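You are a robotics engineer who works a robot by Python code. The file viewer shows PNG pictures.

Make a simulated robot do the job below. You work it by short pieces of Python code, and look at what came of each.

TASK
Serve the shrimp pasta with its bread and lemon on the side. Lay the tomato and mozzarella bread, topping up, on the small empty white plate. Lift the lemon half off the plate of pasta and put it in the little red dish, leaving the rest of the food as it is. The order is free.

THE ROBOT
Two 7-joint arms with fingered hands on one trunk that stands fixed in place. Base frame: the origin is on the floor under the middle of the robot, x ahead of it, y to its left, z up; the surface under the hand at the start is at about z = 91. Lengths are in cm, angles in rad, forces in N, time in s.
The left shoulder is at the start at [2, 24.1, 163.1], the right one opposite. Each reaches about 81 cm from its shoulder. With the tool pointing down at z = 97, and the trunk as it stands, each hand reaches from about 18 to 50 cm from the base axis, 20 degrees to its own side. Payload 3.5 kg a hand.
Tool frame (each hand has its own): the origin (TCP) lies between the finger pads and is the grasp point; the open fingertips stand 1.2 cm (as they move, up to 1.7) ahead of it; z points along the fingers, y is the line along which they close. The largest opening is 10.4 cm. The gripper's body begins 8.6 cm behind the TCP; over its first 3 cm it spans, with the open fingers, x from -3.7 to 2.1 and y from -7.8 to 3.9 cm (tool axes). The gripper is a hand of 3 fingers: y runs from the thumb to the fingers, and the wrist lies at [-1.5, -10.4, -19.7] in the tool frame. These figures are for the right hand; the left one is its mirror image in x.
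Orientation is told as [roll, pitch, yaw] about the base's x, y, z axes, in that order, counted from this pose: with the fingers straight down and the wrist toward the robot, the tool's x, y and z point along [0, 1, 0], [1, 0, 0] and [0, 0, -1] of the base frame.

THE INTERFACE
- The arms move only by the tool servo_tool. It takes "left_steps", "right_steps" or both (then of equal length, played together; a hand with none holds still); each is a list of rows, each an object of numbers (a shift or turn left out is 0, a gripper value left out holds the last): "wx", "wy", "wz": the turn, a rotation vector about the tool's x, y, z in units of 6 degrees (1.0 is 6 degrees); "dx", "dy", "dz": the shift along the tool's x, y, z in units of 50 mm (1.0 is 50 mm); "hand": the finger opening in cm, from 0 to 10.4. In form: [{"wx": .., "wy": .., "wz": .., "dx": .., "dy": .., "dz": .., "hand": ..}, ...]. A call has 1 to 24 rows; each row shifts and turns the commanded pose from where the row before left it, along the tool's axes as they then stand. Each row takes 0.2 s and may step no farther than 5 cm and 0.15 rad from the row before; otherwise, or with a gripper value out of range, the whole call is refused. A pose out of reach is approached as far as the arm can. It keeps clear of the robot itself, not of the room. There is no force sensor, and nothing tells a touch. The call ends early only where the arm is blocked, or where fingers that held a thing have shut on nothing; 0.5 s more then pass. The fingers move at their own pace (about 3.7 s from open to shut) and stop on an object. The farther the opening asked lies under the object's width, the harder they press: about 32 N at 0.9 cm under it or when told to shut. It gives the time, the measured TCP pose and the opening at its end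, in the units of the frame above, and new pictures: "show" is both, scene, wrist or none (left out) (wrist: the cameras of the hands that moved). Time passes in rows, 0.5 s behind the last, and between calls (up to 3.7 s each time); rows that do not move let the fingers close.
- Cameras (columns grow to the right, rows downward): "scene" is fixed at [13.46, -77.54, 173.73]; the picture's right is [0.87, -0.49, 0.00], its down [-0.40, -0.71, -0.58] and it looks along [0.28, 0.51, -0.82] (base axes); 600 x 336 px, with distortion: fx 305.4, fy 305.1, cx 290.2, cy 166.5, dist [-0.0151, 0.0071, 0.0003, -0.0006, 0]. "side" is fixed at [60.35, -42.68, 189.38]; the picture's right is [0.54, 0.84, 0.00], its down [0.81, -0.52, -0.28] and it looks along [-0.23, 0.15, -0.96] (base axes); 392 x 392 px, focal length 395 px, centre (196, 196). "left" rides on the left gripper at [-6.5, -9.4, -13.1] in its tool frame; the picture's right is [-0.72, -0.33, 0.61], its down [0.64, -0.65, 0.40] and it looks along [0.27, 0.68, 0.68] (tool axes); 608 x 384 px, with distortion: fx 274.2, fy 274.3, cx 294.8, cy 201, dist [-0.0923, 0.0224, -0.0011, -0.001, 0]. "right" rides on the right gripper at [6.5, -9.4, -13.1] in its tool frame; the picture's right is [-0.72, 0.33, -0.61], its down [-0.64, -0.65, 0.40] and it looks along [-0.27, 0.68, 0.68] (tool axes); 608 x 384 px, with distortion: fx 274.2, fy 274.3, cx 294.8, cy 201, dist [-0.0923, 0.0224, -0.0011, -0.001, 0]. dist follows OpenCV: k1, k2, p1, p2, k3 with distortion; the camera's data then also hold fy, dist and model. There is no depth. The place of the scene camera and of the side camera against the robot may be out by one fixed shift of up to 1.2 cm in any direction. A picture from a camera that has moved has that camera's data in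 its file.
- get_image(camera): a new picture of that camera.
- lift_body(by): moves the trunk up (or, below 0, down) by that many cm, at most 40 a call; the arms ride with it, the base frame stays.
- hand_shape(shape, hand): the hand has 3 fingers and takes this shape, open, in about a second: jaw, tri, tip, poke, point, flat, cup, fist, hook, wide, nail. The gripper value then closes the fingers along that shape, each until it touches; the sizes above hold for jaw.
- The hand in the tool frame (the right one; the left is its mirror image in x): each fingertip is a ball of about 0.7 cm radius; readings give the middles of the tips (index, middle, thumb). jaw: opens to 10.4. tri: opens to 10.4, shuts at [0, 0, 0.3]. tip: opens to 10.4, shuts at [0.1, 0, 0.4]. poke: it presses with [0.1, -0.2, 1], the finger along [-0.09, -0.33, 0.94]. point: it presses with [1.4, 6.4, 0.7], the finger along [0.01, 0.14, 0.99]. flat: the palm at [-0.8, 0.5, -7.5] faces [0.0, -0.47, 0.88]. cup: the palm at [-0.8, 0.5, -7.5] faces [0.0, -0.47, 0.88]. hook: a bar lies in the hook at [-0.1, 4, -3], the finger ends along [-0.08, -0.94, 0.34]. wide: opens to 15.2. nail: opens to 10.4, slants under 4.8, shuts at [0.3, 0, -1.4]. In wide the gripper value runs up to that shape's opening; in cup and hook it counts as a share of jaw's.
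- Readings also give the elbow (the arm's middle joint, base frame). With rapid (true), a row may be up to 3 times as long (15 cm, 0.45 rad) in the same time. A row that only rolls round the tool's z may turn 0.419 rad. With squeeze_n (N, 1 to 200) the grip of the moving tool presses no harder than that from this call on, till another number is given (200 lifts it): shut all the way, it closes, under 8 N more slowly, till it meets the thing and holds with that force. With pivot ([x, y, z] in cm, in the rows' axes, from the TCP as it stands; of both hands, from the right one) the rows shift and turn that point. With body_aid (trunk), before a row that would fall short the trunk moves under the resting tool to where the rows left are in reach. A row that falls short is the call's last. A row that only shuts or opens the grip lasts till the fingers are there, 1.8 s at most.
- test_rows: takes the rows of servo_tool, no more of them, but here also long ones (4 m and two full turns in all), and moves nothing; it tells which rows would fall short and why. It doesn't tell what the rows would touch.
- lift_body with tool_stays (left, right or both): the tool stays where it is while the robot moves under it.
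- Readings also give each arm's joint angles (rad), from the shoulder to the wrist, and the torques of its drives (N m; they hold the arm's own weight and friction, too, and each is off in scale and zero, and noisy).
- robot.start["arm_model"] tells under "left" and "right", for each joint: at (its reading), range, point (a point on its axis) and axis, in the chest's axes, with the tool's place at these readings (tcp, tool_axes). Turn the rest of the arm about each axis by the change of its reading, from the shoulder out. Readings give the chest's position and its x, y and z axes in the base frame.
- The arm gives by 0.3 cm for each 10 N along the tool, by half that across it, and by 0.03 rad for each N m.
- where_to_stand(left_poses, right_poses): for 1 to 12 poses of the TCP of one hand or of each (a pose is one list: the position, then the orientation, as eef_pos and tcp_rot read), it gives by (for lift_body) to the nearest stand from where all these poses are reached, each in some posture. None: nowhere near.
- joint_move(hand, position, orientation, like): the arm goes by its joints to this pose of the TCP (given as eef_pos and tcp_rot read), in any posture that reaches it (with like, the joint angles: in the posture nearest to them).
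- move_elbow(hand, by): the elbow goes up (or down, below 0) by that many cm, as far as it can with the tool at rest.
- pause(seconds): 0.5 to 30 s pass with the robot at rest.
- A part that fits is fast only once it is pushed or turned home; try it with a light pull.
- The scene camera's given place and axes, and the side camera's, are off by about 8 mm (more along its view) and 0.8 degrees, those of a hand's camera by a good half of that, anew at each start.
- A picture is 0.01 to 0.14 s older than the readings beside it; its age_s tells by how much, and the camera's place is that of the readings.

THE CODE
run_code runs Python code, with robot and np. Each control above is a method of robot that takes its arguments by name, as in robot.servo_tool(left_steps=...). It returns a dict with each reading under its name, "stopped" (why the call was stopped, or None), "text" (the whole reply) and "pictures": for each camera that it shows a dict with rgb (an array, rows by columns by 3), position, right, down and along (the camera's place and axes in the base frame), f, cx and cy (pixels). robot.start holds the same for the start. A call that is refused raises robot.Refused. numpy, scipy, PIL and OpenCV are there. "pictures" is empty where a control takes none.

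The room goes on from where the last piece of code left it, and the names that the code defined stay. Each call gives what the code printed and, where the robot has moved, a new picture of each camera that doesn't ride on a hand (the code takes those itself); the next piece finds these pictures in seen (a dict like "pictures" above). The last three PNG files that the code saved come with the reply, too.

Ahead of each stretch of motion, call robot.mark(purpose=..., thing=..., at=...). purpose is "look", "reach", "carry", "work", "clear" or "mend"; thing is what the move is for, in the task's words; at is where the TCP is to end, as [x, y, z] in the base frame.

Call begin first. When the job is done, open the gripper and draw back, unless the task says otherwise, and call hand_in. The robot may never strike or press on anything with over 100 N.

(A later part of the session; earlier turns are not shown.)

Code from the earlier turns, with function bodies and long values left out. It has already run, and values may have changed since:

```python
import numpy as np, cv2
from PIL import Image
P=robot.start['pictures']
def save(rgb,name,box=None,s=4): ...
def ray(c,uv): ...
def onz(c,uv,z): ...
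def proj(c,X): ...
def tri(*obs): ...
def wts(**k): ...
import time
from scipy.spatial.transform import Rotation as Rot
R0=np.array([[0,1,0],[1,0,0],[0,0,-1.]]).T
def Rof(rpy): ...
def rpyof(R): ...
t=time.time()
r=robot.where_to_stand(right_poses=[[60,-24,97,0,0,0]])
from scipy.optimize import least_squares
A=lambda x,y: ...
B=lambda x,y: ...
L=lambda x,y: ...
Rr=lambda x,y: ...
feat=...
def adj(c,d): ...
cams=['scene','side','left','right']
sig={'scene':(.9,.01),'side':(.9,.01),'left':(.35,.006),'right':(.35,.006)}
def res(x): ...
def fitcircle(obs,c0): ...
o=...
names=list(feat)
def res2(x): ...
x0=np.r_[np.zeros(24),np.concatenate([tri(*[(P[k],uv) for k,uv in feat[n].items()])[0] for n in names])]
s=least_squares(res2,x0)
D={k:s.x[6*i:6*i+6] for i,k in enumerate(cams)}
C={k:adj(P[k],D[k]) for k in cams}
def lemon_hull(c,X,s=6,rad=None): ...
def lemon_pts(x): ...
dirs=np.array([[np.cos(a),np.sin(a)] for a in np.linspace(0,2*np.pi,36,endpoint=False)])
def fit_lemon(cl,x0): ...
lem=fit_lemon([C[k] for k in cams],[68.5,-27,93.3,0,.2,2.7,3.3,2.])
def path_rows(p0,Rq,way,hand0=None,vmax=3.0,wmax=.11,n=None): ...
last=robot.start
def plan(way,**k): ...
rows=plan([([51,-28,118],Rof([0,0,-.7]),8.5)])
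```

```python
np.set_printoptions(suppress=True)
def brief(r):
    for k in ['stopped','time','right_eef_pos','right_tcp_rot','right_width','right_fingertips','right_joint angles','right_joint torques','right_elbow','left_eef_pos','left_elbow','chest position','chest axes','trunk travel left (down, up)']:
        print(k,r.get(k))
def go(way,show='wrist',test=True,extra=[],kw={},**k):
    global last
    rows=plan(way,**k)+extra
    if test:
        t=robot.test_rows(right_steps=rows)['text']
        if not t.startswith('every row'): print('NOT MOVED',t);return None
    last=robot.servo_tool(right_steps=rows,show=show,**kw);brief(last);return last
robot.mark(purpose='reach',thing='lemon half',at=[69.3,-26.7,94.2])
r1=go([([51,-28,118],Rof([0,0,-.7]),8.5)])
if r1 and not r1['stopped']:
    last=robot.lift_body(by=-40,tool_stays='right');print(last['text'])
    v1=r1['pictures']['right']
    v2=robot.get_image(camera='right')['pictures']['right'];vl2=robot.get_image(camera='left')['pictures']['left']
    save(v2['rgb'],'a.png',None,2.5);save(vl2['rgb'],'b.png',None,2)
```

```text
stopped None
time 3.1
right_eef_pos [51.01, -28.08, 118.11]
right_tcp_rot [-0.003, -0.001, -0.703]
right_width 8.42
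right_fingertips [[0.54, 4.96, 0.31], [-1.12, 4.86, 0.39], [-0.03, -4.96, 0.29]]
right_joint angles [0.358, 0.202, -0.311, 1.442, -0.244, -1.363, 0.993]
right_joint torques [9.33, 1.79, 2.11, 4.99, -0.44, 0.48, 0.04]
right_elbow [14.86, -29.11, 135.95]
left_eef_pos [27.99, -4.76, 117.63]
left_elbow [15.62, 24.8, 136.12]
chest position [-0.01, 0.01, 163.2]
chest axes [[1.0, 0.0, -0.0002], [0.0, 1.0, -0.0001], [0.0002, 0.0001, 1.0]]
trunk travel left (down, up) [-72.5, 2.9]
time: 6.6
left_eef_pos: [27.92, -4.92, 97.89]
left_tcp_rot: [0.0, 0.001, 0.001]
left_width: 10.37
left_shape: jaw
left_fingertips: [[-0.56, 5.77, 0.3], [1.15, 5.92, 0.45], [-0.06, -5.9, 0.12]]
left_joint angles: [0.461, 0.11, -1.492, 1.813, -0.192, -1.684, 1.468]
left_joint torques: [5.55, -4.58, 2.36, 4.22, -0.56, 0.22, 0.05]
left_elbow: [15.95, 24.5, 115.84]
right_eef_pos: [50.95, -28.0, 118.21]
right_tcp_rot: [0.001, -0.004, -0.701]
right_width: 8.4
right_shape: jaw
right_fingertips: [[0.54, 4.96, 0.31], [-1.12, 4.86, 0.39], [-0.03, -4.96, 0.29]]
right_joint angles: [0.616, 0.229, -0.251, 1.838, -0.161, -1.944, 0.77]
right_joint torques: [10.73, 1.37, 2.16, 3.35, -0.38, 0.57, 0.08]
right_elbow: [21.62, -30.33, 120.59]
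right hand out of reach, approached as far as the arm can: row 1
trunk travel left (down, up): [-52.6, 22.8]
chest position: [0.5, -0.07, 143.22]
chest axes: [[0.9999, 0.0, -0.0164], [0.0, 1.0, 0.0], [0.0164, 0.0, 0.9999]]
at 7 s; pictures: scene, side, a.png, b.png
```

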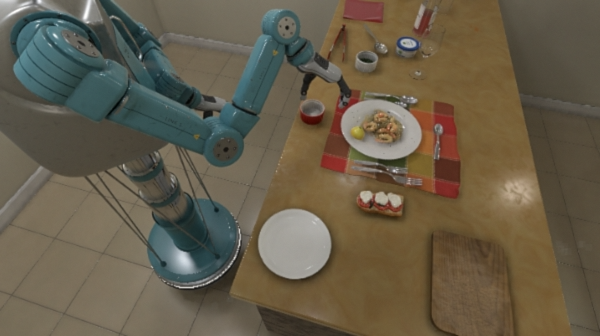

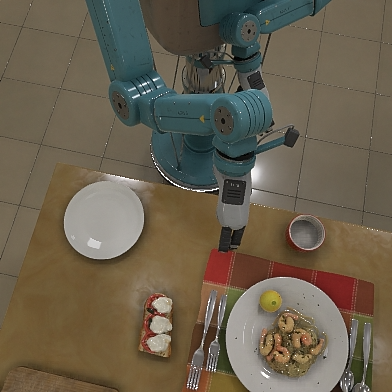

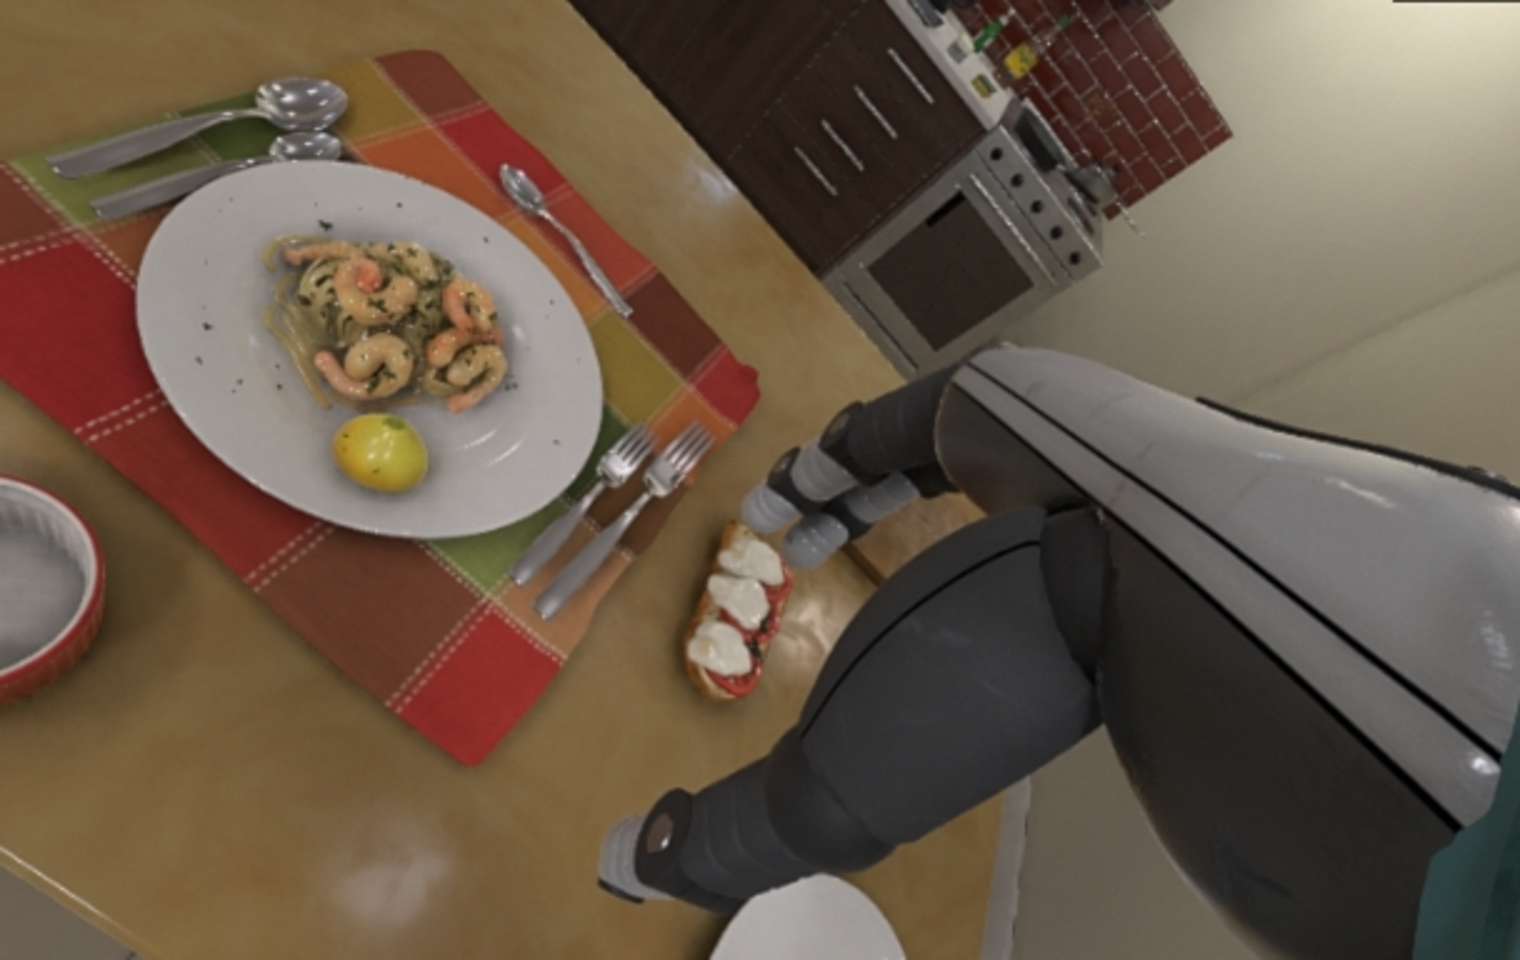

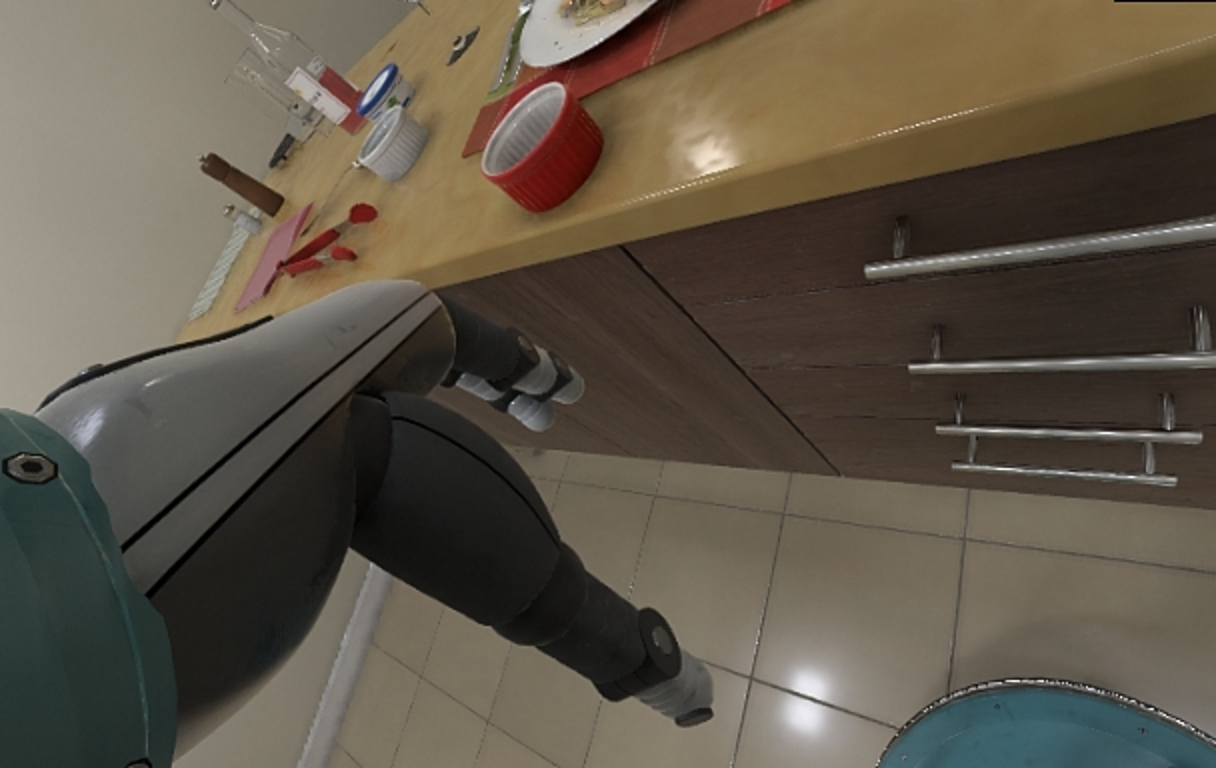

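```python
AM=robot.start['arm_model']['right']
at=np.array(AM['at']);rg=np.array(AM['range']);pt=np.array(AM['point']);ax=np.array(AM['axis']);ax/=np.linalg.norm(ax,axis=1)[:,None]
def fk(q,cp,cR):
    R=np.eye(3);t=np.zeros(3);J=[]
    for i in range(7):
        J.append(R@pt[i]+t)
        Ri=Rot.from_rotvec(ax[i]*(q[i]-at[i])).as_matrix();t=R@(pt[i]-Ri@pt[i])+t;R=R@Ri
    return cR@(R@AM['tcp']+t)+cp,cR@R@np.array(AM['tool_axes']).T,np.array(J)@cR.T+cp
def chest(r): return np.array(r['chest position']),np.array(r['chest axes']).T
p,R,J=fk(last['right_joint angles'],*chest(last));print(p,rpyof(R),J[3])
def trunk(by,k=.008):
    a=max(0,(-by-18)*k);return np.array([30.5*np.sin(a),0,163.2+by]),Rot.from_rotvec([0,a,0]).as_matrix()
def ik(p,R,ch,q0,ez=None):
    def r(q):
        a,b,J=fk(q,*ch);return np.r_[a-p,30*Rot.from_matrix(b@R.T).as_rotvec(),.02*(q-q0),0 if ez is None else .05*(J[3,2]-ez)]
    s=least_squares(r,np.clip(q0,rg[:,0]+.07,rg[:,1]-.07),bounds=(rg[:,0]+.06,rg[:,1]-.06));a,b,J=fk(s.x,*ch)
    return s.x,np.linalg.norm(s.fun[:6]),J[3],np.linalg.norm(J[5]-J[1])
def Rg(yaw,pitch=0,roll=0):
    # pitch>0: wrist leans toward the fingers' side; roll>0: wrist leans toward tool -x
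    return Rof([roll,pitch,yaw])
q0=np.array(last['right_joint angles'])
for by in (-40,-50):
  for nm,p,R in [('now',[51,-28,118],Rg(-.7)),('lemon',[69.3,-26.7,93.6],Rg(-1.0,.15,0)),('lemon up',[66,-24,103],Rg(-1.0,.1,0)),('dish',[60.5,-10.4,96],Rg(-.6,0,.2)),('breadA',[59,-51.7,92.5],Rg(-2.24,0,.2)),('breadB',[59,-51.7,92.5],Rg(.9,0,-.2)),('plateA',[30,-50.3,93.5],Rg(-1.5,0,.2)),('plateB',[30,-50.3,93.5],Rg(0,0,-.2))]:
    for dz in (-4,):
        ch=trunk(by);ez=(ch[0][2]+p[2]+19.7)/2+dz
        q,e,el,d=ik(np.array(p),R,ch,q0,ez);print(by,nm,q.round(2),round(e,2),el.round(1),round(d,1))
save(v2['rgb'],'a.png',(30,40,290,260),5);save(v2['rgb'],'b.png',(255,190,335,295),10)
```

```text
[ 50.90402467 -28.19966253 118.16976337] [ 0.00017499 -0.00326746 -0.70211358] [ 21.46611817 -30.28055663 120.37489438]
-40 now [ 1.24 -0.34  0.29  1.87 -0.97 -1.95 -0.11] 5.15 [ 33.7 -14.7 111.3] 39.2
-40 lemon [ 1.37  0.08 -0.51  0.55  0.05 -1.49  1.18] 0.0 [ 36.3 -25.1 114.2] 57.4
-40 lemon up [ 1.31 -0.34  0.4   1.03 -0.98 -1.66  0.72] 0.02 [ 34.5 -15.  113. ] 53.3
-40 dish [ 1.47  0.41 -1.45  1.58  0.65 -1.54  1.83] 0.0 [ 35.2 -33.4 115.4] 44.9
-40 breadA [ 1.37  0.08  0.9   0.54 -1.46 -1.52  1.83] 0.0 [ 35.8 -28.8 113.6] 57.4
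-40 breadB [ 1.16  0.91 -0.66  0.73  1.61 -1.22 -1.42] 0.0 [ 25.2 -46.7 113.6] 56.3
-40 plateA [-0.8   1.09  0.68  2.44  0.48 -1.67  2.05] 0.0 [ -1.6 -51.7 114.2] 25.4
-40 plateB [-0.98  0.86  0.99  2.32  0.92 -0.95  0.14] 0.0 [ -8.4 -48.5 114.2] 28.5
-50 now [ 1.78 -0.34  0.52  1.58 -1.2  -1.95 -0.26] 8.07 [ 38.6 -15.3 113.7] 45.0
-50 lemon [ 1.52 -0.34  0.68  0.92 -1.13 -1.56  0.65] 0.02 [ 38.  -15.6 106.1] 54.5
-50 lemon up [ 1.53 -0.34  0.35  1.13 -1.   -1.87  0.6 ] 0.03 [ 38.  -14.9 107. ] 52.1
-50 dish [ 1.73  0.44 -1.37  1.73  0.82 -1.73  1.82] 0.0 [ 38.1 -34.4 110.4] 42.0
-50 breadA [ 1.66 -0.14  1.27  0.96 -1.9  -1.45  1.52] 0.0 [ 39.6 -22.6 108.6] 54.1
-50 breadB [ 1.43  1.14 -0.92  1.02  1.78 -1.27 -1.19] 0.0 [ 24.  -50.4 108.6] 53.4
-50 plateA [ 1.7  -0.28  1.46  2.45 -1.07 -1.32 -0.62] 2.94 [ 39.2 -18.4 109.2] 25.1
-50 plateB [-1.09  0.83  1.5   2.43  1.28 -1.12  0.09] 0.0 [ -8.  -48.3 108.5] 25.8
at 7 s; pictures: a.png, b.png
```

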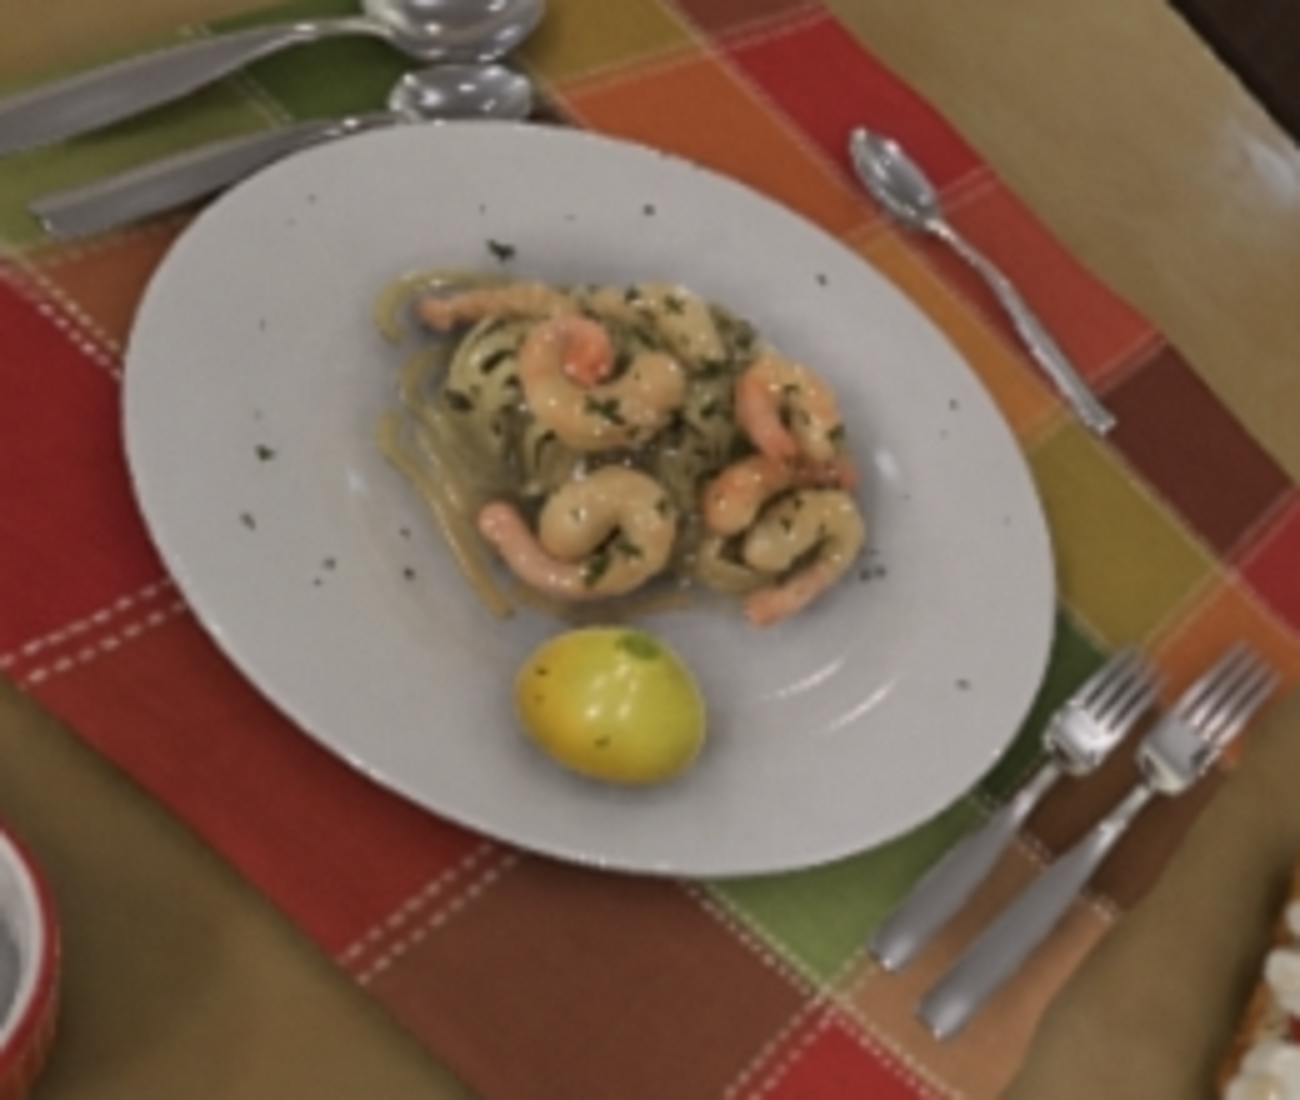

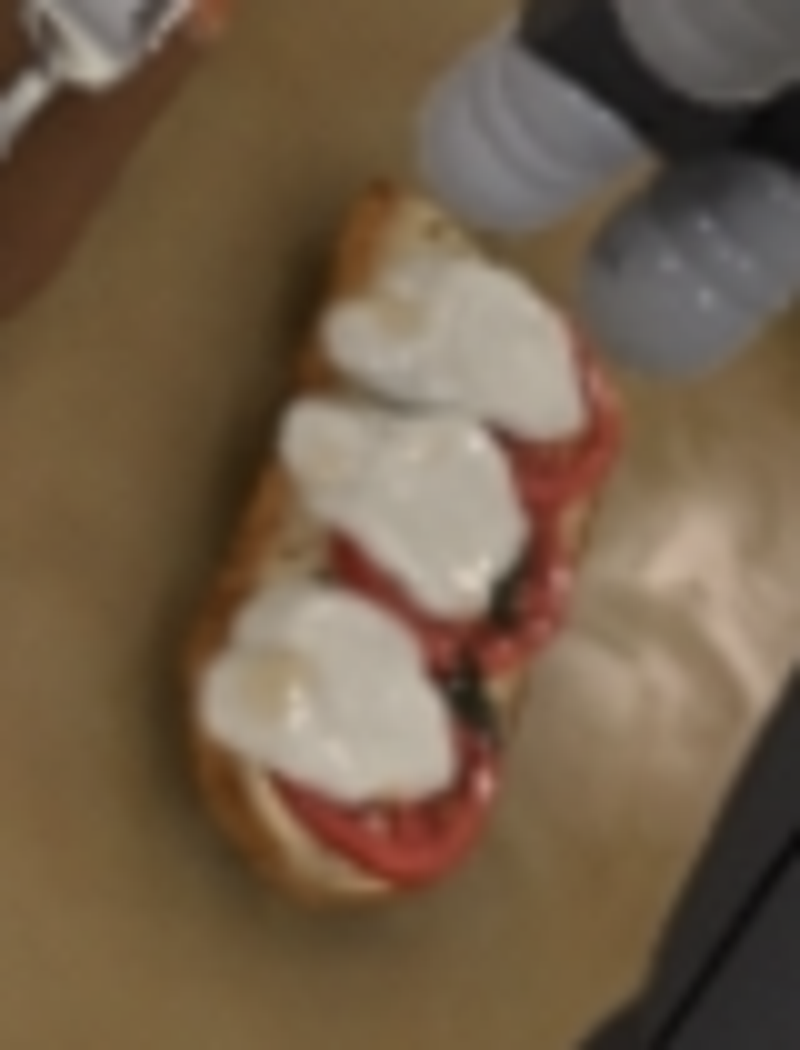

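```python
V={k:(P[k],k) for k in cams};V['v2']=(v2,'right');V['vl2']=(vl2,'left')
E=lambda x,y:(30+x/5,40+y/5);F=lambda x,y:(255+x/10,190+y/10);G=lambda x,y:(x/2.5,y/2.5)
SB=lambda x,y:(120+x/11,280+y/11);SA=lambda x,y:(345+x/14,175+y/14)
for n,uv in dict(fork1=E(930,1030),fork2=E(879,962),mat1=G(472,769),fl1=E(501,250),fl2=E(264,453),fl3=E(248,520),fl4=E(963,684),seam=G(565,660)).items(): feat[n]['v2']=uv
feat['mat2']['vl2']=(463/2,156/2)
feat['lspot']=dict(left=L(488,353),v2=E(602,742))
feat['ltip']=dict(side=B(935,571),v2=E(638,646))
feat['oil1']=dict(side=SB(537,250),v2=F(272,688))
feat['oil3']=dict(side=SB(520,675),v2=F(398,315))
feat['bc']=dict(side=SB(543,850),v2=F(383,182),scene=SA(823,297))
def BA():
    global D,C,X
    names=list(feat);mv=[k for k in V if V[k][1] in('right','left')];n0=24+6*len(mv)
    def cs(x):
        C={}
        for k,(c,m) in V.items():
            i=cams.index(m);d=x[6*i:6*i+6].copy()
            if k in mv: j=24+6*mv.index(k);d+=x[j:j+6]
            C[k]=adj(c,d)
        return C
    def res(x):
        out=[];C=cs(x)
        for i,k in enumerate(cams):
            d=x[6*i:6*i+6];out+=list(d[:3]/sig[k][0])+list(d[3:]/sig[k][1])
        out+=list((x[24:n0].reshape(-1,6)/[.07,.07,.07,.002,.002,.002]).ravel())
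        for j,n in enumerate(names):
            Xp=x[n0+3*j:n0+3+3*j]
            for k,uv in feat[n].items(): out+=list((proj(C[k],Xp)[0]-uv)/.4)
        return np.array(out)
    x0=np.r_[np.zeros(n0),np.concatenate([tri(*[(V[k][0],uv) for k,uv in feat[n].items()])[0] for n in names])]
    s=least_squares(res,x0,loss='soft_l1',f_scale=2);print('cost',s.cost)
    D={k:s.x[6*i:6*i+6] for i,k in enumerate(cams)};C=cs(s.x)
    cov=np.sqrt(np.diag(np.linalg.inv(s.jac.T@s.jac)))
    X={n:s.x[n0+3*j:n0+3+3*j] for j,n in enumerate(names)}
    for k in D: print(k,D[k].round(3))
    for j,n in enumerate(names): print(n,X[n].round(2),cov[n0+3*j:n0+3+3*j].round(2))
BA()
def lemon_hull(c,X,s=6,rad=None):
    uv=proj(c,X)[0];rad=rad or int(c['f']*4.6/np.dot(np.array(X)-c['position'],c['along']))+3
    x0,y0=max(0,int(uv[0])-rad),max(0,int(uv[1])-rad)
    im=np.asarray(c['rgb']).astype(np.uint8)[y0:y0+2*rad,x0:x0+2*rad]
    im=cv2.resize(im,None,fx=s,fy=s,interpolation=cv2.INTER_CUBIC)
    h=cv2.cvtColor(im,cv2.COLOR_RGB2HSV)
    m=((((h[...,0]>=19)&(h[...,1]>150))|((h[...,0]>=23)&(h[...,1]>105)))&(h[...,0]<=40)&(h[...,2]>60)).astype(np.uint8)
    m=cv2.morphologyEx(m,cv2.MORPH_OPEN,cv2.getStructuringElement(cv2.MORPH_ELLIPSE,(5*s+1,5*s+1)))
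    cs,_=cv2.findContours(m,cv2.RETR_EXTERNAL,cv2.CHAIN_APPROX_NONE);cc=cv2.convexHull(max(cs,key=cv2.contourArea))
    return (cc[:,0]+.5)/s+[x0,y0],im,(x0,y0,s)
import warnings;warnings.simplefilter('ignore')
lem=fit_lemon([C[k] for k in ['scene','side','left','right','v2']],[69.1,-26.7,92.7,0,.25,2.5,3.4,1.6]);print(lem.round(2))
for by in (-20,-30,-40,-46):
    q,e,el,d=ik(np.array([62,-27,104]),Rg(-1.0,.05,0),trunk(by),q0 if by==-20 else q);print(by,q.round(2),round(e,2),el.round(1),round(d,1))
print(robot.test_rows(right_steps=plan([([62,-27,104],Rg(-1.0,.05,0),7.2)]))['text'])
```

```text
cost 14.270083022361751
scene [-0.309 -0.278  0.875 -0.002  0.005  0.003]
side [ 0.668 -0.06  -0.221 -0.004 -0.001 -0.001]
left [ 0.001  0.192 -0.684 -0.001 -0.001  0.002]
right [ 0.014 -0.115  0.49   0.    -0.001  0.001]
fork1 [ 59.69 -36.3   90.94] [0.25 0.23 0.4 ]
fork2 [ 61.92 -34.85  90.98] [0.26 0.23 0.4 ]
mat1 [ 50.96 -31.06  91.06] [0.24 0.23 0.38]
mat2 [79.47 -2.81 91.17] [0.38 0.34 0.44]
fl1 [ 85.76 -23.44  92.64] [0.37 0.29 0.45]
fl2 [ 75.85 -17.62  92.87] [0.33 0.28 0.43]
fl3 [ 73.48 -17.43  93.08] [0.32 0.28 0.42]
fl4 [ 71.31 -38.05  93.05] [0.28 0.24 0.41]
seam [ 56.62 -37.4   91.17] [0.24 0.23 0.4 ]
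lspot [ 67.02 -25.92  94.61] [0.3  0.25 0.43]
ltip [ 69.43 -26.63  95.88] [0.29 0.25 0.42]
oil1 [ 56.24 -46.96  93.45] [0.24 0.24 0.44]
oil3 [ 63.27 -51.78  93.49] [0.26 0.26 0.45]
bc [ 66.59 -53.36  92.21] [0.27 0.25 0.45]
[ 68.89 -26.62  93.04   0.03   0.18   2.43   3.16   1.41]
-20 [ 0.93  0.02 -0.31  0.68 -0.3  -1.35  1.24] 0.0 [ 28.1 -23.9 126.9] 56.6
-30 [ 0.96  0.08 -0.28  1.16 -0.28 -1.74  1.08] 0.0 [ 29.6 -25.6 115.6] 51.6
-40 [ 1.12 -0.07 -0.05  1.37 -0.57 -1.95  0.77] 0.0 [ 33.3 -21.7 107.5] 48.5
-46 [ 1.28 -0.26  0.18  1.42 -0.89 -1.95  0.52] 0.0 [ 35.6 -16.9 104.9] 47.7
every row is in reach
right fingertips at the last pose, as now bent (base frame): [[65.2, -30.9, 103.2], [63.7, -31.8, 103.2], [59.3, -22.8, 103.8]]
at 7 s; pictures: scene, side, a.png
```

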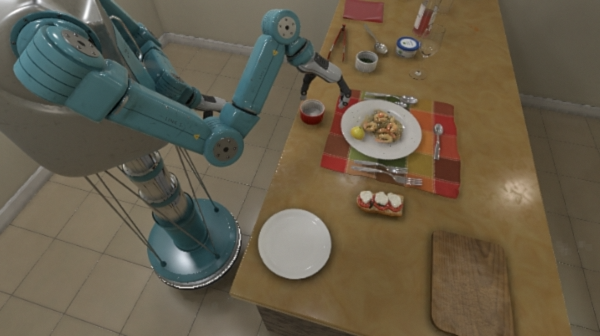

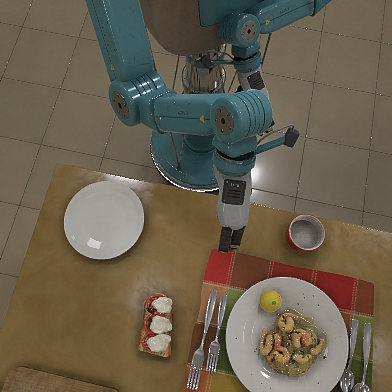

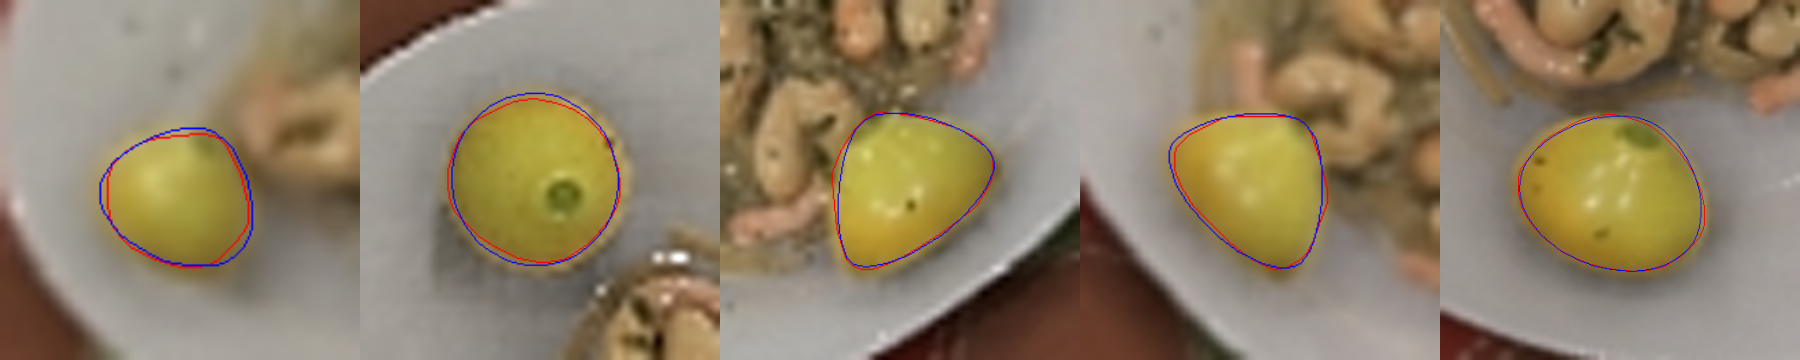

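```python
for nm,p,R in [('lemon',[69.0,-26.6,94],Rg(-1.1,.1,0)),('lemon2',[69.0,-26.6,94],Rg(-1.1,.1,-.12)),('breadA',[59,-51.7,92.5],Rg(-2.24,0,.15)),('breadB',[59,-51.7,92.5],Rg(.9,0,-.15))]:
    print(nm,robot.test_rows(right_steps=plan([(p,R,None)],n=1))['text'])
for x in (66,68,70,72,74,76,78,80):
    print(x,robot.test_rows(right_steps=plan([([x,-22.5,95],Rg(0),None)],n=1))['text'])
```

```text
lemon right hand would fall short: row 1 (row 1: the arm is stretched; short by 9.8 cm and 0.14 rad; the last pose is in reach with the trunk moved by -35.0 cm; with body_aid the robot looks for a place from which the rows are in reach)
right fingertips at the last pose, as now bent (base frame): [[71.7, -30.8, 92.9], [70.1, -31.5, 92.9], [66.7, -22.2, 94.0]]
lemon2 right hand would fall short: row 1 (row 1: the arm is stretched; short by 11.0 cm and 0.157 rad; the last pose is in reach with the trunk moved by -30.0 cm; with body_aid the robot looks for a place from which the rows are in reach)
right fingertips at the last pose, as now bent (base frame): [[71.7, -30.8, 92.8], [70.1, -31.5, 93.1], [66.6, -22.2, 94.0]]
breadA right hand would fall short: row 1 (row 1: the arm is stretched; short by 11.0 cm and 0.471 rad; the last pose is in reach with the trunk moved by -35.0 cm; with body_aid the robot looks for a place from which the rows are in reach)
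right fingertips at the last pose, as now bent (base frame): [[56.3, -56.1, 92.1], [55.1, -55.0, 91.8], [62.1, -47.9, 92.0]]
breadB right hand would fall short: row 1 (row 1: the arm is stretched; short by 8.2 cm and 0.367 rad; the last pose is in reach with the trunk moved by -20.0 cm; with body_aid the robot looks for a place from which the rows are in reach)
right fingertips at the last pose, as now bent (base frame): [[61.6, -47.5, 91.9], [62.9, -48.6, 92.1], [55.9, -55.7, 92.1]]
66 right hand would fall short: row 1 (row 1: the arm is stretched; short by 2.2 cm and 0.052 rad; the last pose is in reach with the trunk moved by -15.0 cm; with body_aid the robot looks for a place from which the rows are in reach)
right fingertips at the last pose, as now bent (base frame): [[70.9, -22.0, 94.4], [70.8, -23.7, 94.4], [60.9, -22.6, 94.5]]
68 right hand would fall short: row 1 (row 1: the arm is stretched; short by 4.2 cm and 0.105 rad; the last pose is in reach with the trunk moved by -20.0 cm; with body_aid the robot looks for a place from which the rows are in reach)
right fingertips at the last pose, as now bent (base frame): [[72.9, -22.0, 94.4], [72.8, -23.7, 94.4], [62.9, -22.6, 94.5]]
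70 right hand would fall short: row 1 (row 1: the arm is stretched; short by 6.1 cm and 0.14 rad; the last pose is in reach with the trunk moved by -25.0 cm; with body_aid the robot looks for a place from which the rows are in reach)
right fingertips at the last pose, as now bent (base frame): [[74.9, -22.0, 94.4], [74.8, -23.7, 94.4], [64.9, -22.6, 94.5]]
72 right hand would fall short: row 1 (row 1: the arm is stretched; short by 8.0 cm and 0.175 rad; the last pose is in reach with the trunk moved by -30.0 cm; with body_aid the robot looks for a place from which the rows are in reach)
right fingertips at the last pose, as now bent (base frame): [[76.9, -22.0, 94.4], [76.8, -23.7, 94.4], [66.9, -22.6, 94.5]]
74 right hand would fall short: row 1 (row 1: the arm is stretched; short by 10.0 cm and 0.209 rad; the last pose is in reach with the trunk moved by -20.0 cm; with body_aid the robot looks for a place from which the rows are in reach)
right fingertips at the last pose, as now bent (base frame): [[78.9, -22.0, 94.4], [78.8, -23.7, 94.4], [68.9, -22.6, 94.5]]
76 right hand would fall short: row 1 (row 1: the arm is stretched; short by 11.8 cm and 0.227 rad; the last pose is in reach with the trunk moved by -25.0 cm; with body_aid the robot looks for a place from which the rows are in reach)
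right fingertips at the last pose, as now bent (base frame): [[80.9, -22.0, 94.4], [80.8, -23.7, 94.4], [70.9, -22.6, 94.5]]
78 right hand would fall short: row 1 (row 1: the arm is stretched; short by 13.6 cm and 0.262 rad; the last pose is in reach with the trunk moved by -35.0 cm; with body_aid the robot looks for a place from which the rows are in reach)
right fingertips at the last pose, as now bent (base frame): [[82.9, -22.0, 94.4], [82.8, -23.7, 94.4], [72.9, -22.6, 94.5]]
80 right hand would fall short: row 1 (row 1: the arm is stretched; short by 15.5 cm and 0.279 rad; the last pose is in reach with the trunk moved by -40.0 cm; with body_aid the robot looks for a place from which the rows are in reach)
right fingertips at the last pose, as now bent (base frame): [[84.9, -22.0, 94.3], [84.8, -23.7, 94.3], [74.9, -22.6, 94.5]]
at 7 s; pictures: scene, side
```

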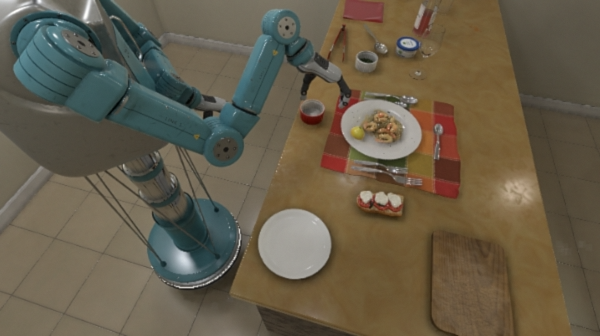

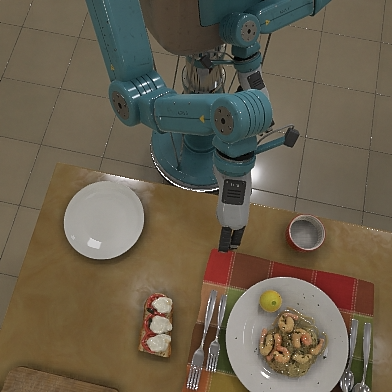

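```python
robot.mark(purpose='reach',thing='lemon half',at=[69.0,-26.6,94.1])
r=go([([63.7,-26.8,118.2],Rg(-1.15,.05,0),7.0)])
if r and not r['stopped']:
    v3=r['pictures']['right']
    last=robot.lift_body(by=-18);print(last['stopped'],last['right_eef_pos'],last['right_joint angles'])
    if not last['stopped']:
        last=robot.lift_body(by=-7,tool_stays='right');print(last['text'])
    v4=robot.get_image(camera='right')['pictures']['right']
    save(v3['rgb'],'a.png',(0,0,400,384),3.5);save(v4['rgb'],'b.png',(0,0,400,384),3.5)
```

```text
stopped None
time 8.5
right_eef_pos [63.76, -26.73, 118.06]
right_tcp_rot [-0.001, 0.055, -1.155]
right_width 7.07
right_fingertips [[0.58, 4.1, 0.4], [-1.09, 4.21, 0.4], [0.04, -4.16, 0.3]]
right_joint angles [1.169, -0.017, -0.232, 0.705, -0.361, -1.662, 1.216]
right_joint torques [15.26, -0.02, 0.62, 4.74, -0.52, 0.19, 0.03]
right_elbow [31.41, -22.91, 133.55]
left_eef_pos [27.9, -4.93, 97.84]
left_elbow [15.95, 24.5, 115.84]
chest position [0.49, -0.09, 143.22]
chest axes [[0.9999, 0.0, -0.0163], [0.0, 1.0, 0.0001], [0.0163, -0.0001, 0.9999]]
trunk travel left (down, up) [-52.6, 22.8]
None [63.72, -26.87, 100.34] [1.101, -0.065, -0.091, 0.995, -0.536, -1.773, 1.084]
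time: 13.1
left_eef_pos: [26.8, -4.83, 70.16]
left_tcp_rot: [-0.001, 0.107, 0.003]
left_width: 10.37
left_shape: jaw
left_fingertips: [[-0.56, 5.77, 0.3], [1.15, 5.92, 0.45], [-0.06, -5.9, 0.12]]
left_joint angles: [0.374, 0.101, -1.412, 1.824, -0.295, -1.669, 1.377]
left_joint torques: [3.34, -4.21, 1.39, 4.66, -0.42, 0.27, 0.04]
left_elbow: [14.66, 24.35, 88.46]
right_eef_pos: [63.81, -26.94, 100.11]
right_tcp_rot: [-0.006, 0.047, -1.152]
right_width: 7.13
right_shape: jaw
right_fingertips: [[0.65, 4.21, 0.36], [-1.09, 4.21, 0.4], [0.04, -4.16, 0.3]]
right_joint angles: [1.21, -0.059, -0.098, 1.159, -0.555, -1.962, 0.972]
right_joint torques: [14.21, -1.14, 0.2, 3.9, -0.42, 0.43, 0.08]
right_elbow: [34.9, -21.88, 106.07]
trunk travel left (down, up): [-27.6, 47.8]
chest position: [5.26, 0.01, 118.29]
chest axes: [[0.9891, 0.0, -0.1469], [0.0, 1.0, 0.0], [0.1469, 0.0, 0.9891]]
at 13 s; pictures: scene, side, a.png, b.png
```

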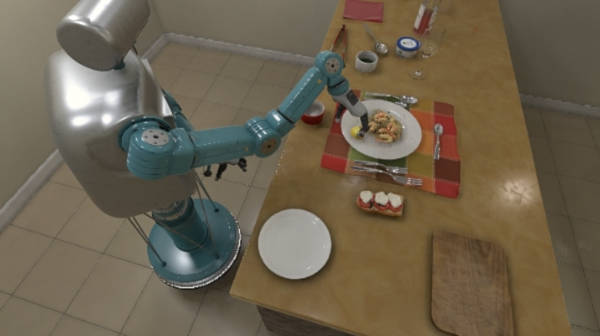

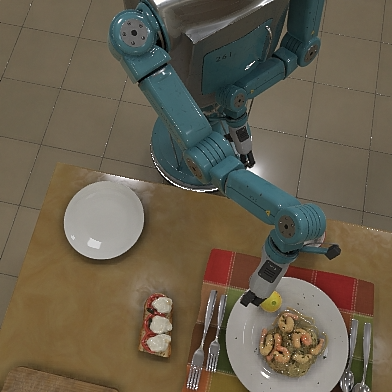

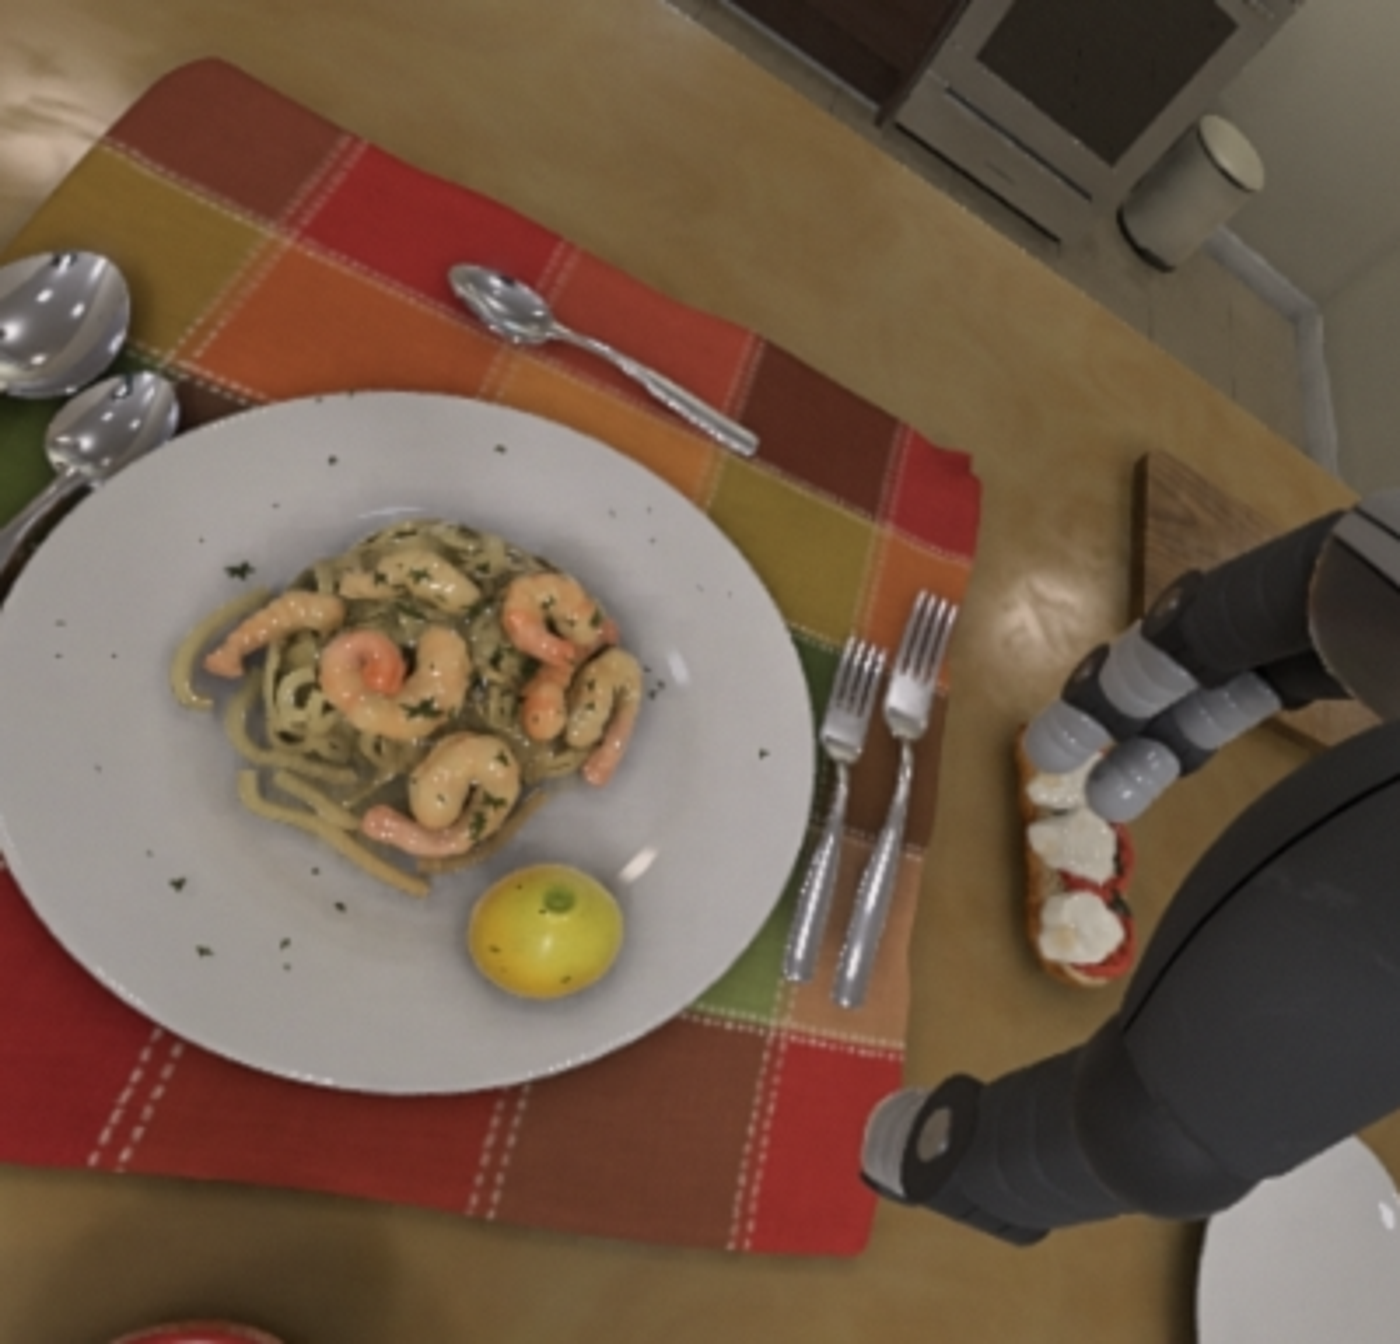

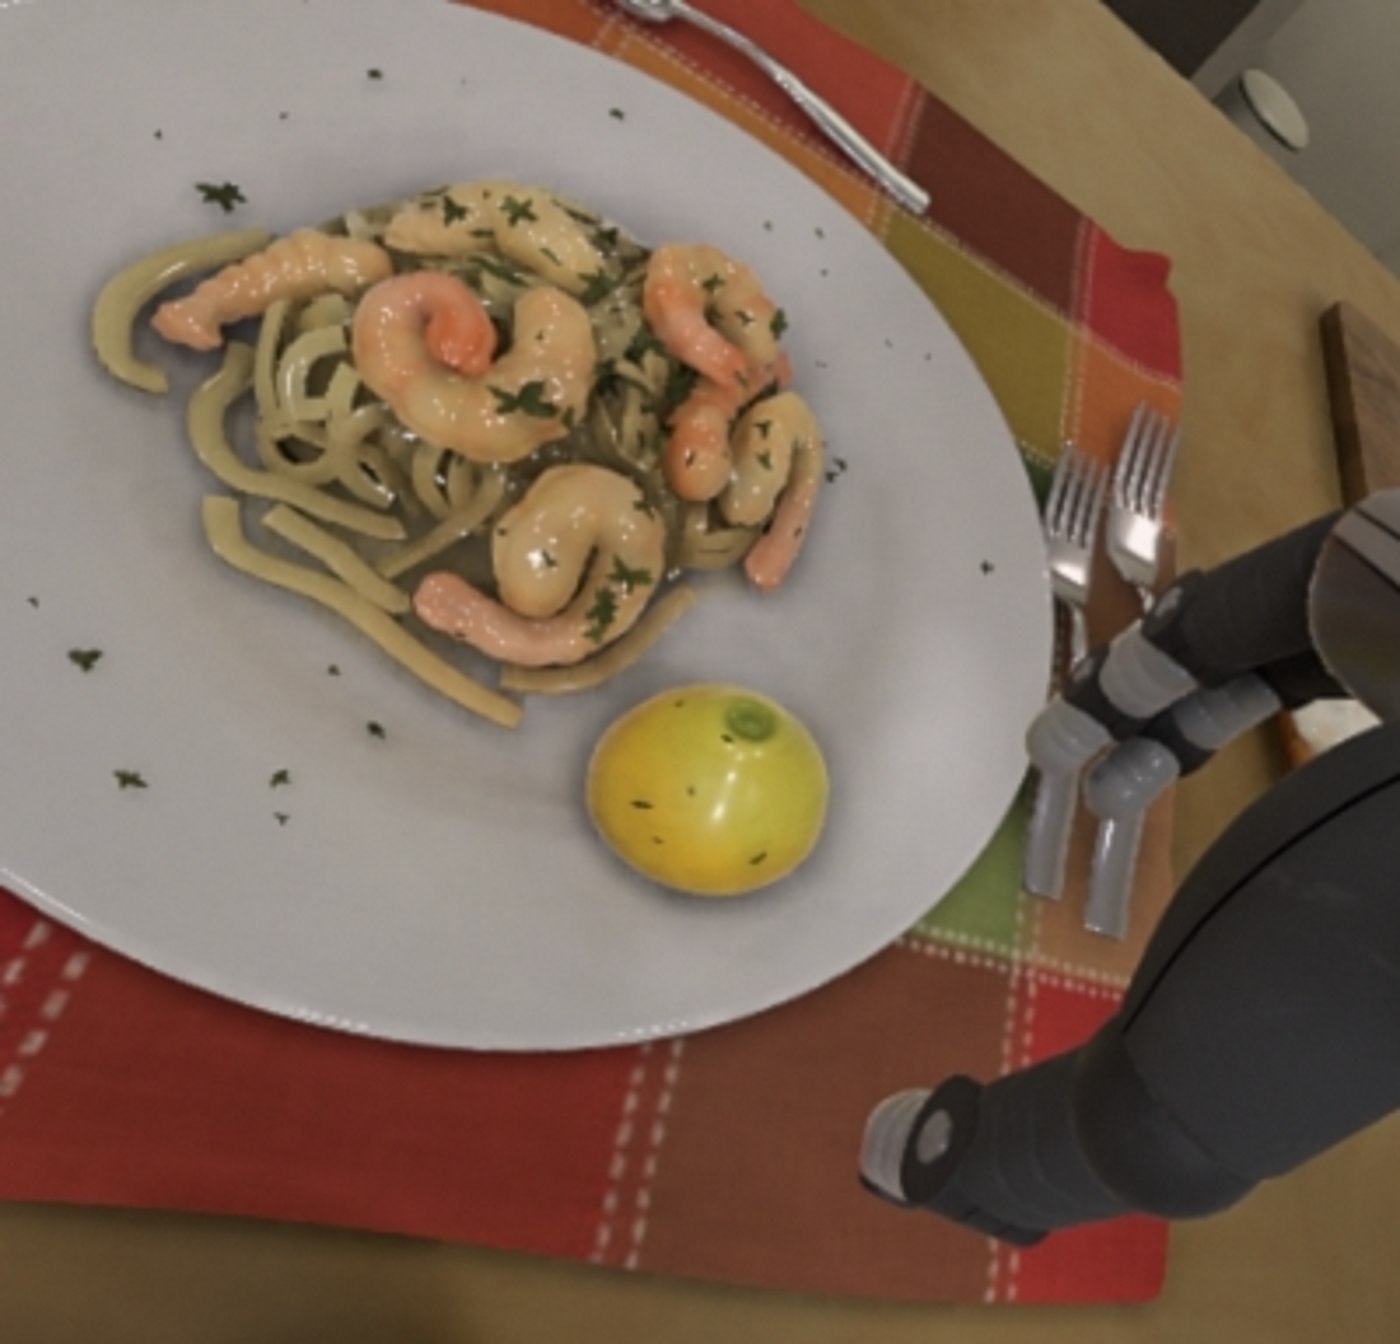

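```python
V['v3']=(v3,'right');V['v4']=(v4,'right');H=lambda x,y:(x/3.5,y/3.5)
def add(n,**k): feat.setdefault(n,{}).update(k)
add('fork1',v3=H(849,1007),v4=H(1102,937));add('fork2',v3=H(797,981),v4=H(1043,898))
add('fl1',v3=H(239,571),v4=H(222,195));add('fl2',v3=H(178,884),v4=H(86,658));add('fl3',v3=H(204,951),v4=H(129,779));add('fl4',v3=H(764,753),v4=H(987,567))
add('fl5',v2=E(409,573),v3=H(340,907),v4=H(376,730),side=B(1033,576));add('fl6',v2=E(329,565),v3=H(285,943),v4=H(280,777))
add('fl7',v2=E(405,532),v3=H(316,871),v4=H(334,670));add('fl8',v2=E(649,210),v3=H(333,460),v4=H(375,74),side=B(1113,892));add('fl9',v2=E(822,280),v3=H(501,449),v4=H(617,114))
add('fl10',v2=E(318,582),v3=H(287,967),v4=H(282,818))
add('lspot',v3=H(566,980),v4=H(758,858));add('ltip',v3=H(558,900),v4=H(750,719));add('lspot2',v3=H(494,949),v4=H(642,804),v2=E(541,700))
add('lspot3',v3=H(520,886),v4=H(680,704));add('oil1',v3=H(1062,943))
add('nood',v2=E(508,612),v3=H(426,890),v4=H(518,718))
BA()
lem=fit_lemon([C[k] for k in ['left','right','v2','v3','v4']],[69.1,-26.7,92.7,0,.25,2.5,3.4,1.6]);print(lem.round(2))
Rt=Rof(last['right_tcp_rot']);tips=np.array(last['right_fingertips'])@Rt.T+last['right_eef_pos']
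print(proj(C['v4'],tips)*3.5, proj(v4,tips)*3.5)
o=[(C['v4'],H(*p)) for p in [(0,888),(250,1015),(530,1052),(850,975),(1010,810),(1053,620),(990,385),(800,165),(560,37)]]+[(C['v3'],H(*p)) for p in [(405,1094),(700,992),(815,750),(700,512),(390,391),(100,485),(100,985)]]+[(C['v2'],E(*p)) for p in [(480,122),(122,410),(720,878),(1056,600)]]
print('pasta plate',fitcircle(o,[76,-29,94,14]))
im=cv2.resize(np.asarray(v4['rgb']).astype(np.uint8),None,fx=3.5,fy=3.5,interpolation=cv2.INTER_CUBIC)
for t in tips:
    u=proj(C['v4'],t)[0]*3.5;rr=.7*274*3.5/np.dot(t-C['v4']['position'],C['v4']['along']);cv2.circle(im,tuple(u.astype(int)),int(rr),(255,0,0),1)
Image.fromarray(im[550:1300,550:1350]).save('b.png')
```

```text
cost 48.955474906997
scene [-0.262 -0.433  1.145 -0.003  0.004  0.003]
side [ 0.795 -0.     0.03  -0.002 -0.003 -0.001]
left [-0.025  0.123 -0.717 -0.001  0.     0.002]
right [-0.002 -0.174  0.442 -0.001  0.    -0.001]
fork1 [ 59.52 -36.26  91.14] [0.16 0.16 0.33]
fork2 [ 61.71 -34.81  91.28] [0.16 0.16 0.33]
mat1 [ 50.84 -31.05  91.27] [0.16 0.17 0.33]
mat2 [79.16 -2.9  91.34] [0.27 0.25 0.36]
fl1 [ 85.41 -23.42  92.82] [0.23 0.21 0.35]
fl2 [ 75.53 -17.67  93.12] [0.21 0.2  0.35]
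fl3 [ 73.2  -17.44  93.28] [0.21 0.2  0.34]
fl4 [ 71.12 -37.99  93.24] [0.17 0.16 0.33]
seam [ 56.47 -37.36  91.39] [0.16 0.16 0.34]
lspot [ 66.82 -25.9   94.8 ] [0.18 0.18 0.32]
ltip [ 69.32 -26.65  96.04] [0.18 0.18 0.33]
oil1 [ 56.06 -46.8   93.69] [0.15 0.17 0.36]
oil3 [ 63.1  -51.64  93.75] [0.16 0.18 0.38]
bc [ 66.4  -53.22  92.46] [0.17 0.17 0.37]
fl5 [ 72.85 -21.34  92.36] [0.2  0.19 0.36]
fl6 [ 72.45 -19.42  92.9 ] [0.21 0.2  0.37]
fl7 [ 74.38 -21.24  92.13] [0.21 0.2  0.37]
fl8 [ 88.86 -27.98  93.16] [0.23 0.21 0.35]
fl9 [ 87.91 -34.24  93.26] [0.25 0.22 0.37]
fl10 [ 71.66 -19.12  93.16] [0.2  0.2  0.36]
lspot2 [ 69.   -24.76  93.56] [0.19 0.22 0.48]
lspot3 [ 70.46 -26.14  94.76] [0.19 0.21 0.39]
nood [ 72.11 -23.96  92.2 ] [0.2  0.19 0.36]
[ 68.7  -26.63  93.15  -0.01   0.28   2.49   3.14   1.31]
[[1050.73714298  726.2020164 ]
 [1108.76613152  779.58782219]
 [ 905.72194796 1127.54321076]] [[1046.63875387  714.18267391]
 [1103.47357384  766.77106485]
 [ 904.16302489 1099.63230872]]
pasta plate (array([ 77.53, -28.31,  93.58,  13.96]), array([ 0.01,  0.11,  0.01,  0.07, -0.03, -0.15,  0.08,  0.25, -0.07,
       -0.04, -0.14, -0.04, -0.07,  0.02,  0.  ,  0.02, -0.12, -0.04,
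        0.13,  0.01]))
at 13 s; pictures: a.png, b.png
```

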